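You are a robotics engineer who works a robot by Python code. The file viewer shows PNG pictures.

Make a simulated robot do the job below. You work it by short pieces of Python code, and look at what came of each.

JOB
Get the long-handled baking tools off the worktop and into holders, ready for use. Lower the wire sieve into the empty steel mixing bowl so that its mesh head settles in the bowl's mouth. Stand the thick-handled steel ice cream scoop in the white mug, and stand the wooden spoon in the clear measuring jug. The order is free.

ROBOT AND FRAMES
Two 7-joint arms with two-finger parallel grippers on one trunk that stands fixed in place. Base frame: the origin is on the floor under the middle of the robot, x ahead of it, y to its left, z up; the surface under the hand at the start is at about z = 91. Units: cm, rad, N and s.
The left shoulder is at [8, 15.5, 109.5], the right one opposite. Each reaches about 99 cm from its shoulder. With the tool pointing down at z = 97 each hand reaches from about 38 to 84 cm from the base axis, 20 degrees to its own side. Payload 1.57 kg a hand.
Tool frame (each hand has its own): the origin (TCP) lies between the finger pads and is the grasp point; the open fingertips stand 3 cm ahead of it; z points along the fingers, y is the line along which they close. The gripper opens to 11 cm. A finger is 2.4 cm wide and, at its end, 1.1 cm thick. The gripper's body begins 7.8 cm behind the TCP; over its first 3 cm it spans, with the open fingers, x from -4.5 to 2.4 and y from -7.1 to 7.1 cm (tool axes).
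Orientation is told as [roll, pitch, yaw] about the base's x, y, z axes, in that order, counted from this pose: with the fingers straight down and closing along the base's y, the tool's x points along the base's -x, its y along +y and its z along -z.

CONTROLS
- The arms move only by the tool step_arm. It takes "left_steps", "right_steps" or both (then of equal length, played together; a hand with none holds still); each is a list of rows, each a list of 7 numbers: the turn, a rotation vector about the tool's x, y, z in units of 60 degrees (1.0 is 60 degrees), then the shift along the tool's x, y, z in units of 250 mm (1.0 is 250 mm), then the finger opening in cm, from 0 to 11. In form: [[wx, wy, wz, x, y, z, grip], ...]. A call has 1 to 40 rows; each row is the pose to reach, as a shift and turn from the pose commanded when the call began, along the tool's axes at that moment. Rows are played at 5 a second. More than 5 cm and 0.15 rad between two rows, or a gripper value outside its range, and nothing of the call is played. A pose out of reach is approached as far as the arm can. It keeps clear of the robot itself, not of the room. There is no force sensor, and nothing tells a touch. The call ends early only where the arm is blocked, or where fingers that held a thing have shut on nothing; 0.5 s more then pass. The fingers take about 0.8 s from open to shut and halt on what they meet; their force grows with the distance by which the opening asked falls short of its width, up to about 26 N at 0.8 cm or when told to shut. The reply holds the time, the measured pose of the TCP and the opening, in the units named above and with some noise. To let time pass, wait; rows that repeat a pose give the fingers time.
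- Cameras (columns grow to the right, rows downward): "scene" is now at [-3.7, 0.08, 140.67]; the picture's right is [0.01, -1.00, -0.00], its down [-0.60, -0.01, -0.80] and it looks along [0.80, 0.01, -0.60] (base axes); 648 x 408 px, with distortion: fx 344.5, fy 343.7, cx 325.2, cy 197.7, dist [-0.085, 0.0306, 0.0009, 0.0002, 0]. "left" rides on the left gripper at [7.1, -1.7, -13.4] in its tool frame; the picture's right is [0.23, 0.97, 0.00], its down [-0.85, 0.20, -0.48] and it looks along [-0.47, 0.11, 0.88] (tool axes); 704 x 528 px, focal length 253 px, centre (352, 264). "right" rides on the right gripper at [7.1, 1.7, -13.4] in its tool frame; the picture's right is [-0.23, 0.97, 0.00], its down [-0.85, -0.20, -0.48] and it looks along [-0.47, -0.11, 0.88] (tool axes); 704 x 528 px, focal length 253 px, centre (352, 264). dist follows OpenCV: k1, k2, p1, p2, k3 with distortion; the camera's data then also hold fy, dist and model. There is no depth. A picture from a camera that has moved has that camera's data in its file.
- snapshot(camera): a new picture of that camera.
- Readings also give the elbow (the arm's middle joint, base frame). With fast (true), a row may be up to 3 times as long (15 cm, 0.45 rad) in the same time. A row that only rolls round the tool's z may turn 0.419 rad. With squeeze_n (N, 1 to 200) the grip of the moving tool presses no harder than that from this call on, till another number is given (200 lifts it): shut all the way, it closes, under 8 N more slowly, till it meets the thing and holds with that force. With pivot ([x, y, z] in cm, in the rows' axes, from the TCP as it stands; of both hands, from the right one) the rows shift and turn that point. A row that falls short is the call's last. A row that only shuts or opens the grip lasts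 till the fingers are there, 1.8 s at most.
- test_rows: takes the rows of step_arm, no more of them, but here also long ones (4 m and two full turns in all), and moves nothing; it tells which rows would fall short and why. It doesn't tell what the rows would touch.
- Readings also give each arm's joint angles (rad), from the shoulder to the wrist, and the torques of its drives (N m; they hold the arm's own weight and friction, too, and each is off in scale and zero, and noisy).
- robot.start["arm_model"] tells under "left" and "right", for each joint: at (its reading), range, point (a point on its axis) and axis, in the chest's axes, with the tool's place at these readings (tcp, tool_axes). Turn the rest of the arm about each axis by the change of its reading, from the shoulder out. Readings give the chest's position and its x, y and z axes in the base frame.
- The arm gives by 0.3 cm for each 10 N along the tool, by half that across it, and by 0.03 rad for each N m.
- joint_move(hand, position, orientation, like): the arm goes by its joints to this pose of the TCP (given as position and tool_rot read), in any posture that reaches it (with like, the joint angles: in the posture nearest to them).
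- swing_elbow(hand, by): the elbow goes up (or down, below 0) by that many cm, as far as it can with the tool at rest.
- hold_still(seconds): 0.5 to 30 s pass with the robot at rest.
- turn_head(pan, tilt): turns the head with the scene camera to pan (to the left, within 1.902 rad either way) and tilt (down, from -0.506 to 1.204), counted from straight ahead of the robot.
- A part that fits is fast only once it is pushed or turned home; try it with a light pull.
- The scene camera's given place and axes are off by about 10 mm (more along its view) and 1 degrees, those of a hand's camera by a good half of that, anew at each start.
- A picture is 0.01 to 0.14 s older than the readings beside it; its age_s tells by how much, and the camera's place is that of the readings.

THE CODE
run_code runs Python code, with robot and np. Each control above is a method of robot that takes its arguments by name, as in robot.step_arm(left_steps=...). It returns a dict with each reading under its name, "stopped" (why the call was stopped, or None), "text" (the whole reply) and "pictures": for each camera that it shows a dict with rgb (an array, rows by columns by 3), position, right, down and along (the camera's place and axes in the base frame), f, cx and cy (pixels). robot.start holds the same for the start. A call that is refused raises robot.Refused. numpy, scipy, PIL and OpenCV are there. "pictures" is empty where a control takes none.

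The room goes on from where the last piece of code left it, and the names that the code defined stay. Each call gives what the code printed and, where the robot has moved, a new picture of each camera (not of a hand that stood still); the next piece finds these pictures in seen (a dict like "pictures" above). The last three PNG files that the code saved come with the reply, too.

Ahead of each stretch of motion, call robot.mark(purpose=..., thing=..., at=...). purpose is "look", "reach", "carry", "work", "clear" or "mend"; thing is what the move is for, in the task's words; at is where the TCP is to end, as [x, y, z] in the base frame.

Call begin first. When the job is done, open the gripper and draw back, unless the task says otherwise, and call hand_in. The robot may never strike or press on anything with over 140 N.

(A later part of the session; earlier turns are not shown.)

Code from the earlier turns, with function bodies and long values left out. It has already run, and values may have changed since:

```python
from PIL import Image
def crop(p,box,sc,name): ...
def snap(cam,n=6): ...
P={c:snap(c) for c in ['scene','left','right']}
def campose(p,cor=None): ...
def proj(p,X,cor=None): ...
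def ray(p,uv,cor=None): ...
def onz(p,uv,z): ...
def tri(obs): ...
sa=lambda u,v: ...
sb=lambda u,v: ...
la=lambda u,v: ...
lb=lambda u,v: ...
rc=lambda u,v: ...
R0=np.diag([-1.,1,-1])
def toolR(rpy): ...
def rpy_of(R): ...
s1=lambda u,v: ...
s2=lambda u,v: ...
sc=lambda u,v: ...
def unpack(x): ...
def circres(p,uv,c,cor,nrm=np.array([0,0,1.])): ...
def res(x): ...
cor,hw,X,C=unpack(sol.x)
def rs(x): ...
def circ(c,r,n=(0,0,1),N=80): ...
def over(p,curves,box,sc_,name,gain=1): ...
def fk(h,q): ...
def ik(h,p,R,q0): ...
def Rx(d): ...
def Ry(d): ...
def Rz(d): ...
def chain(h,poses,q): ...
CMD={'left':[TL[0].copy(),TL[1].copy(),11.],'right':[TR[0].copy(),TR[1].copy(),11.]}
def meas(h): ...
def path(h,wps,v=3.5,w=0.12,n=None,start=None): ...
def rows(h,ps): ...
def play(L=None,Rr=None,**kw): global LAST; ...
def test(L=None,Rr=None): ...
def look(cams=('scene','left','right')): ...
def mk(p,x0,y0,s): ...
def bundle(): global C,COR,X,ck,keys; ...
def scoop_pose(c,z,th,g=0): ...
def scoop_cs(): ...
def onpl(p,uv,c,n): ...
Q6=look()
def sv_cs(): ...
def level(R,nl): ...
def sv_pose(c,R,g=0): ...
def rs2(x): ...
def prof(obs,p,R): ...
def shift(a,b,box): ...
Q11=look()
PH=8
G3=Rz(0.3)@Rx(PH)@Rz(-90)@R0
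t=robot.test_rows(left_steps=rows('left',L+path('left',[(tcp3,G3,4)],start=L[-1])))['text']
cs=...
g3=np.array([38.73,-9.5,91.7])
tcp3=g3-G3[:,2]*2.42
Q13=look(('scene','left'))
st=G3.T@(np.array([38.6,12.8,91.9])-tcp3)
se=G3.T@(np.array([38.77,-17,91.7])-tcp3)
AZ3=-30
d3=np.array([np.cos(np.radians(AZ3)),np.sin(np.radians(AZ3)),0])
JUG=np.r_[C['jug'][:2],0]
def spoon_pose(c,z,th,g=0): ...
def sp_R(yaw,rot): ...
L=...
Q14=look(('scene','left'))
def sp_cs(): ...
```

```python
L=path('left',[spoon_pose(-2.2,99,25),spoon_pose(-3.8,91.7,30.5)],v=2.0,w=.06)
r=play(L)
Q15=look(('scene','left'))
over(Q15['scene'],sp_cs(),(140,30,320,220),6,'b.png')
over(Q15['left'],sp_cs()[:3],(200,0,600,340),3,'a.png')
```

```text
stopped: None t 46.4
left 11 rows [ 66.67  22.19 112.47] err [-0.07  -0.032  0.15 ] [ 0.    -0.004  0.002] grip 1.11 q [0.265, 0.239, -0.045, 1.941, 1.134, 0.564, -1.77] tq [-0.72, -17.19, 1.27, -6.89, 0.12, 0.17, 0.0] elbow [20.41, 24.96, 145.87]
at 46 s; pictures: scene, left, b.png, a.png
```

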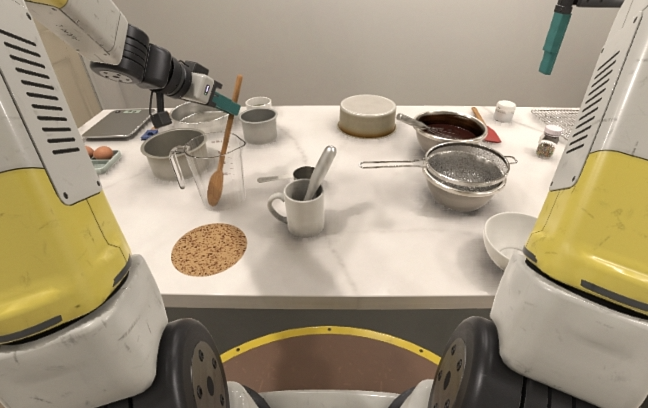

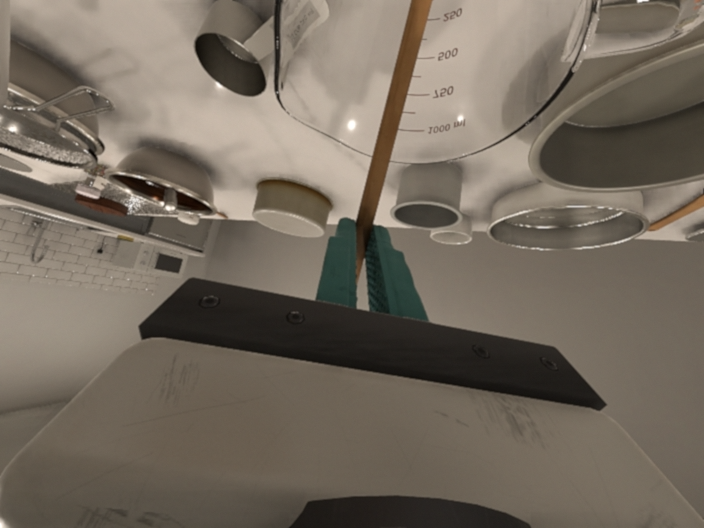

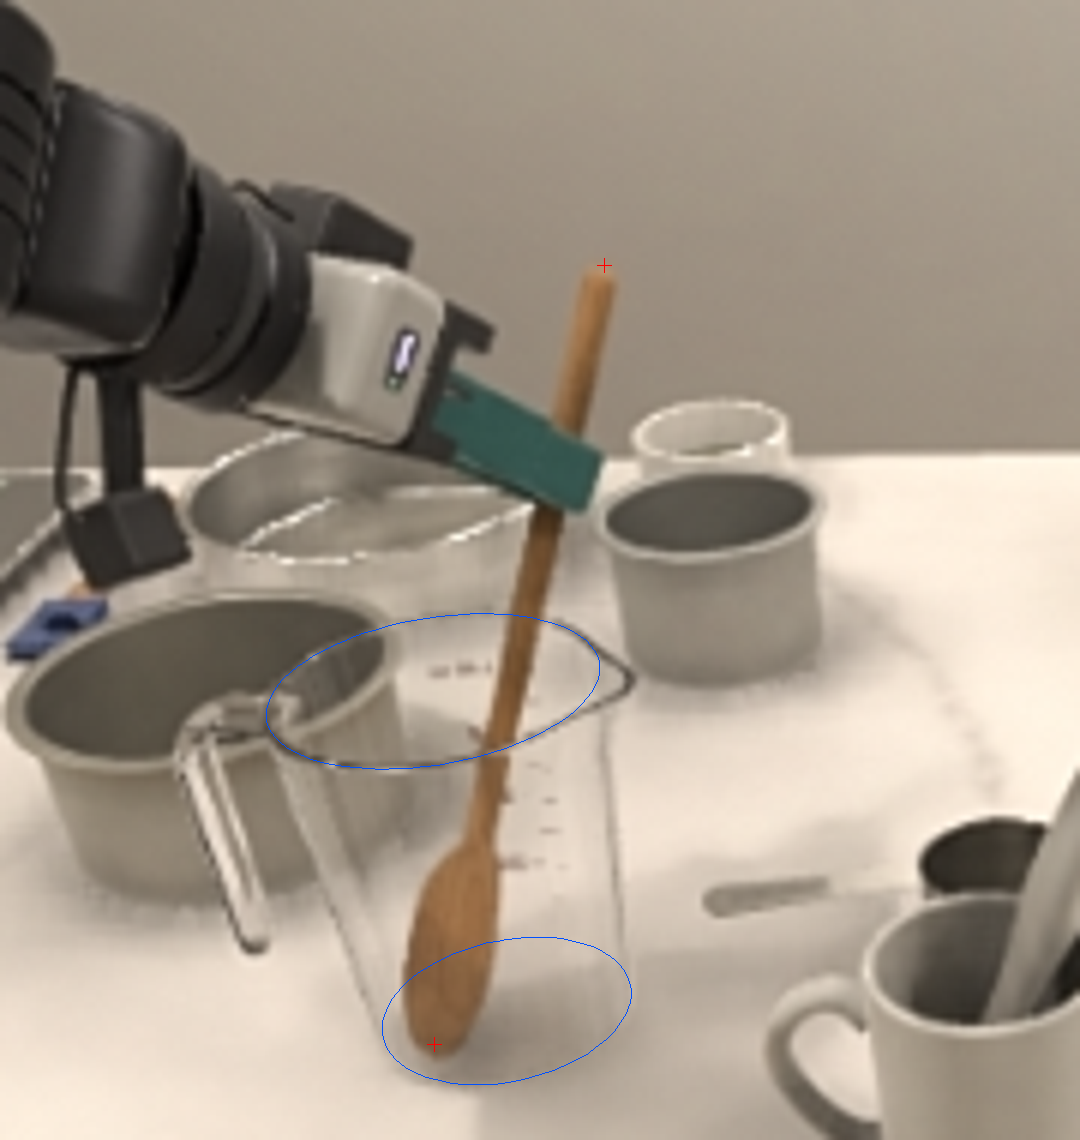

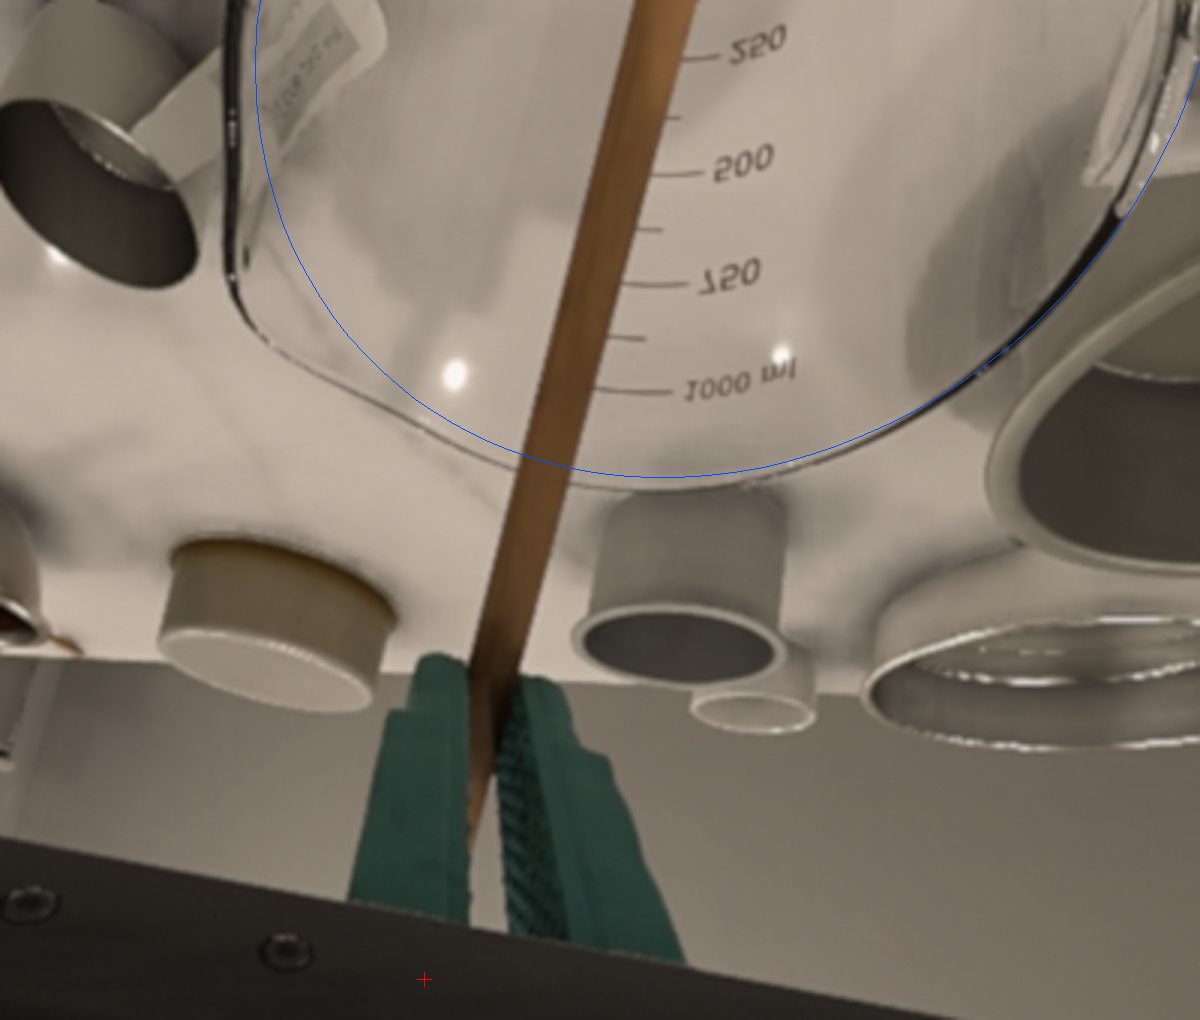

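```python
p,R,_=CMD['left']; back=p-R[:,2]*15+[0,0,4]
robot.mark(purpose='clear',thing='wooden spoon',at=[float(a) for a in back])
L=[[p,R,4.0]]+path('left',[(back,R,11)],v=3,start=[p,R,4.0])
t=robot.test_rows(left_steps=rows('left',L))['text']; print(t)
if 'every row' in t:
    r=play(L)
    Q16=look()
    crop(Q16['scene'],(150,60,540,250),4,'b.png')
    d=np.abs(Q16['scene']['rgb']-P['scene']['rgb']).mean(2)
    Image.fromarray(np.clip(d*4,0,255).astype(np.uint8)).resize((1296,816)).save('c.png')
```

```text
every row is in reach
stopped: None t 49.2
left 9 rows [ 56.53  28.09 125.82] err [-0.043 -0.002  0.163] [ 0.006 -0.002  0.002] grip 11.01 q [0.323, -0.07, -0.154, 1.888, 0.798, 0.892, -1.45] tq [0.34, -10.36, 1.09, -7.55, 0.56, -0.26, -0.07] elbow [9.07, 22.73, 148.3]
at 49 s; pictures: scene, left, b.png, c.png
```

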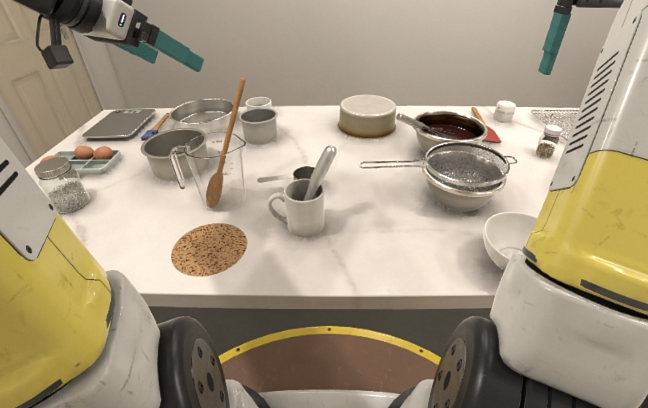

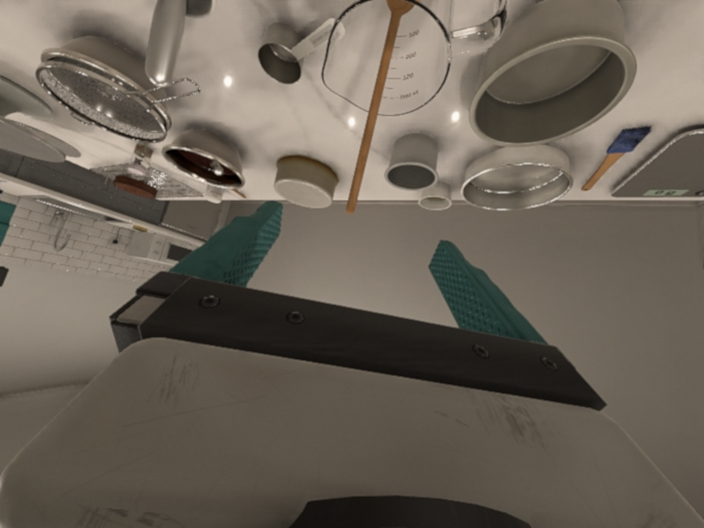

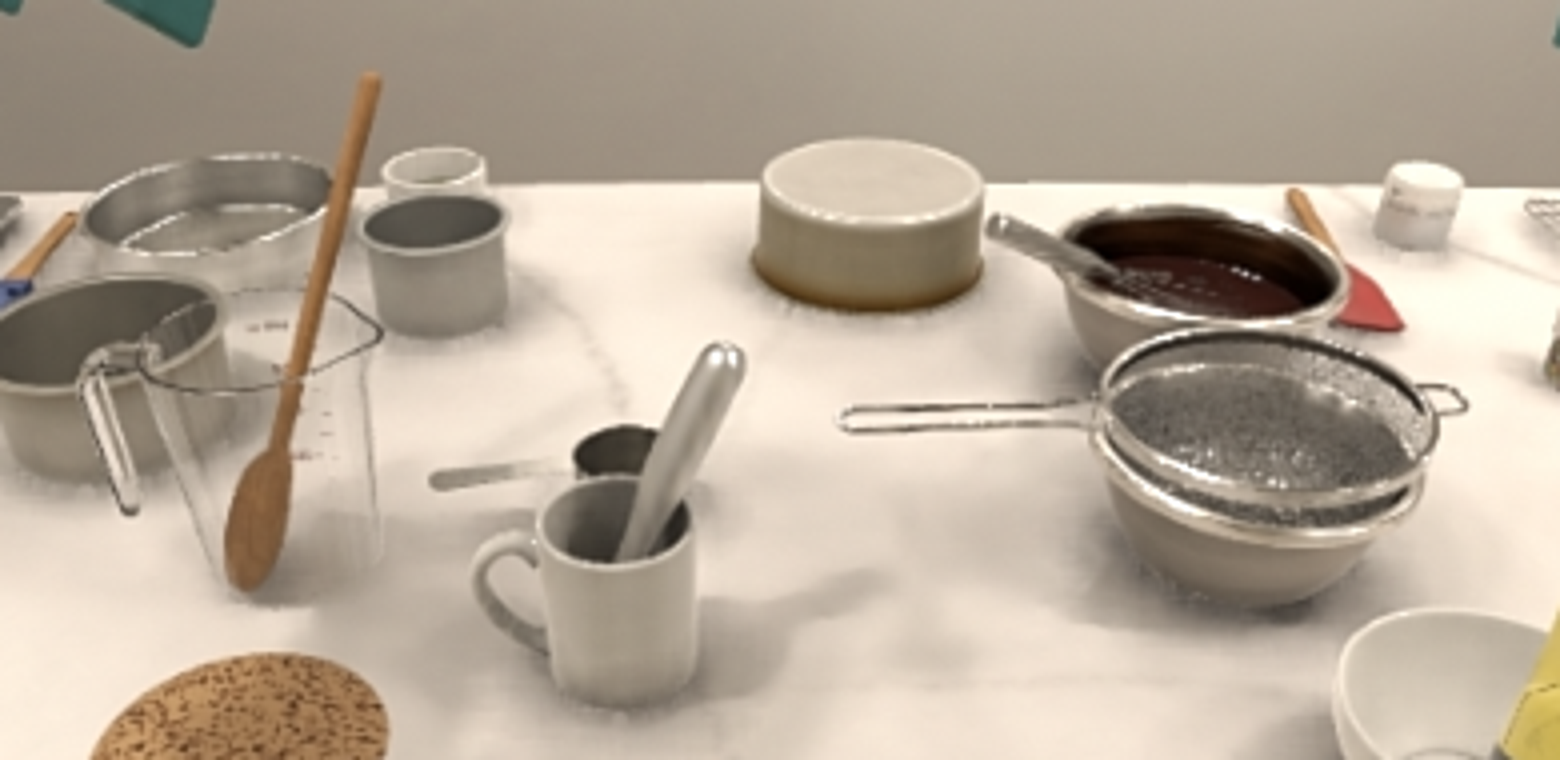

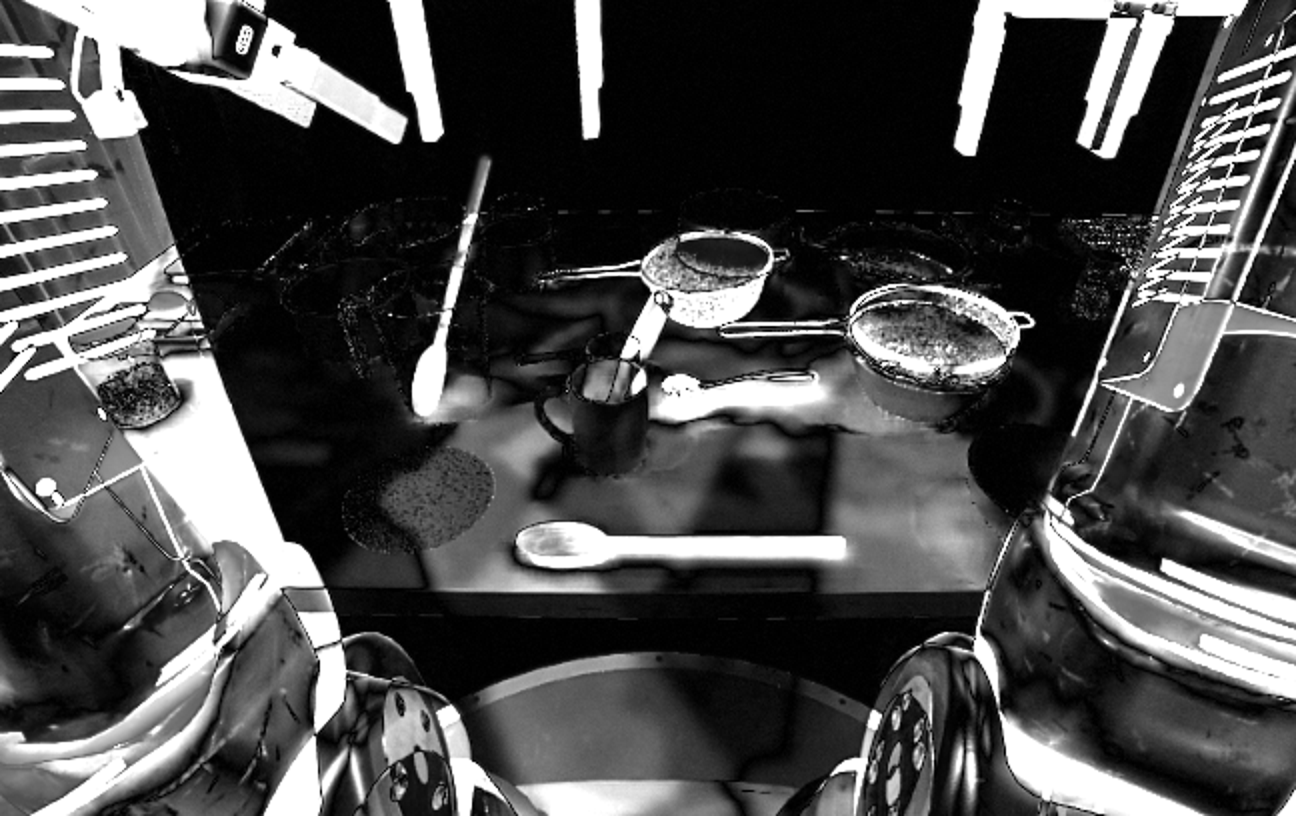

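```python
import time; time.sleep(2)
Q17=look(('scene','left'))
print('spoon',shift(Q16['left'],Q17['left'],(340,170,372,218)),'scoop',shift(Q6['scene'],Q17['scene'],(305,165,330,200)),'sieve',shift(Q11['scene'],Q17['scene'],(440,140,520,195)))
crop(Q17['scene'],(150,60,540,250),3,'b.png')
```

```text
spoon (array([0, 0]), np.float32(0.99989706)) scoop (array([0, 0]), np.float32(0.9674757)) sieve (array([0, 0]), np.float32(0.97371113))
at 49 s; pictures: b.png
```

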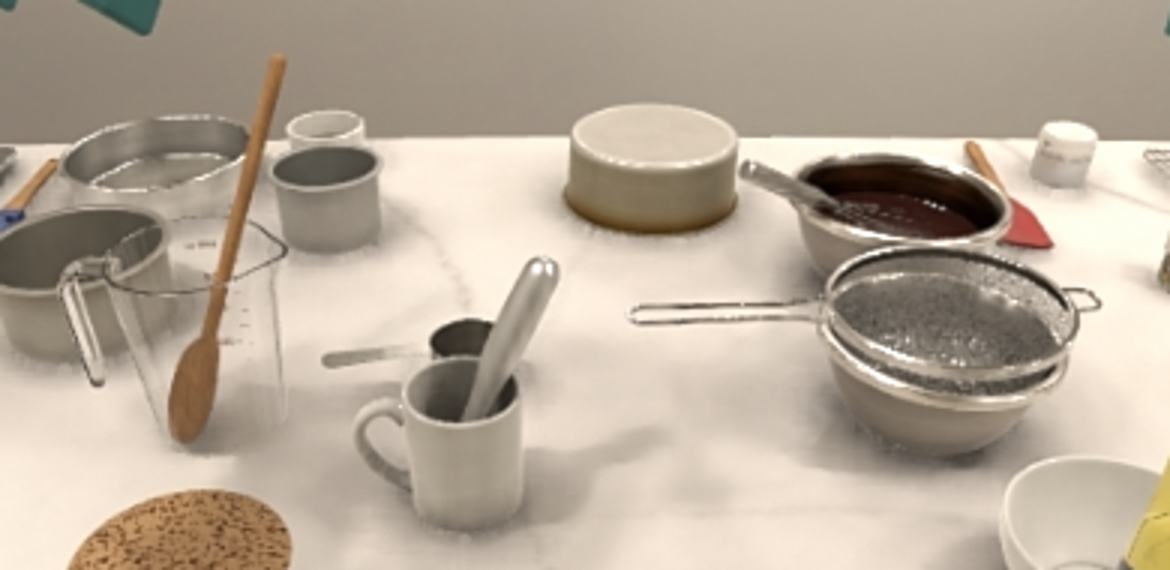

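Request:
hand_in()

```text
Handed in.
```

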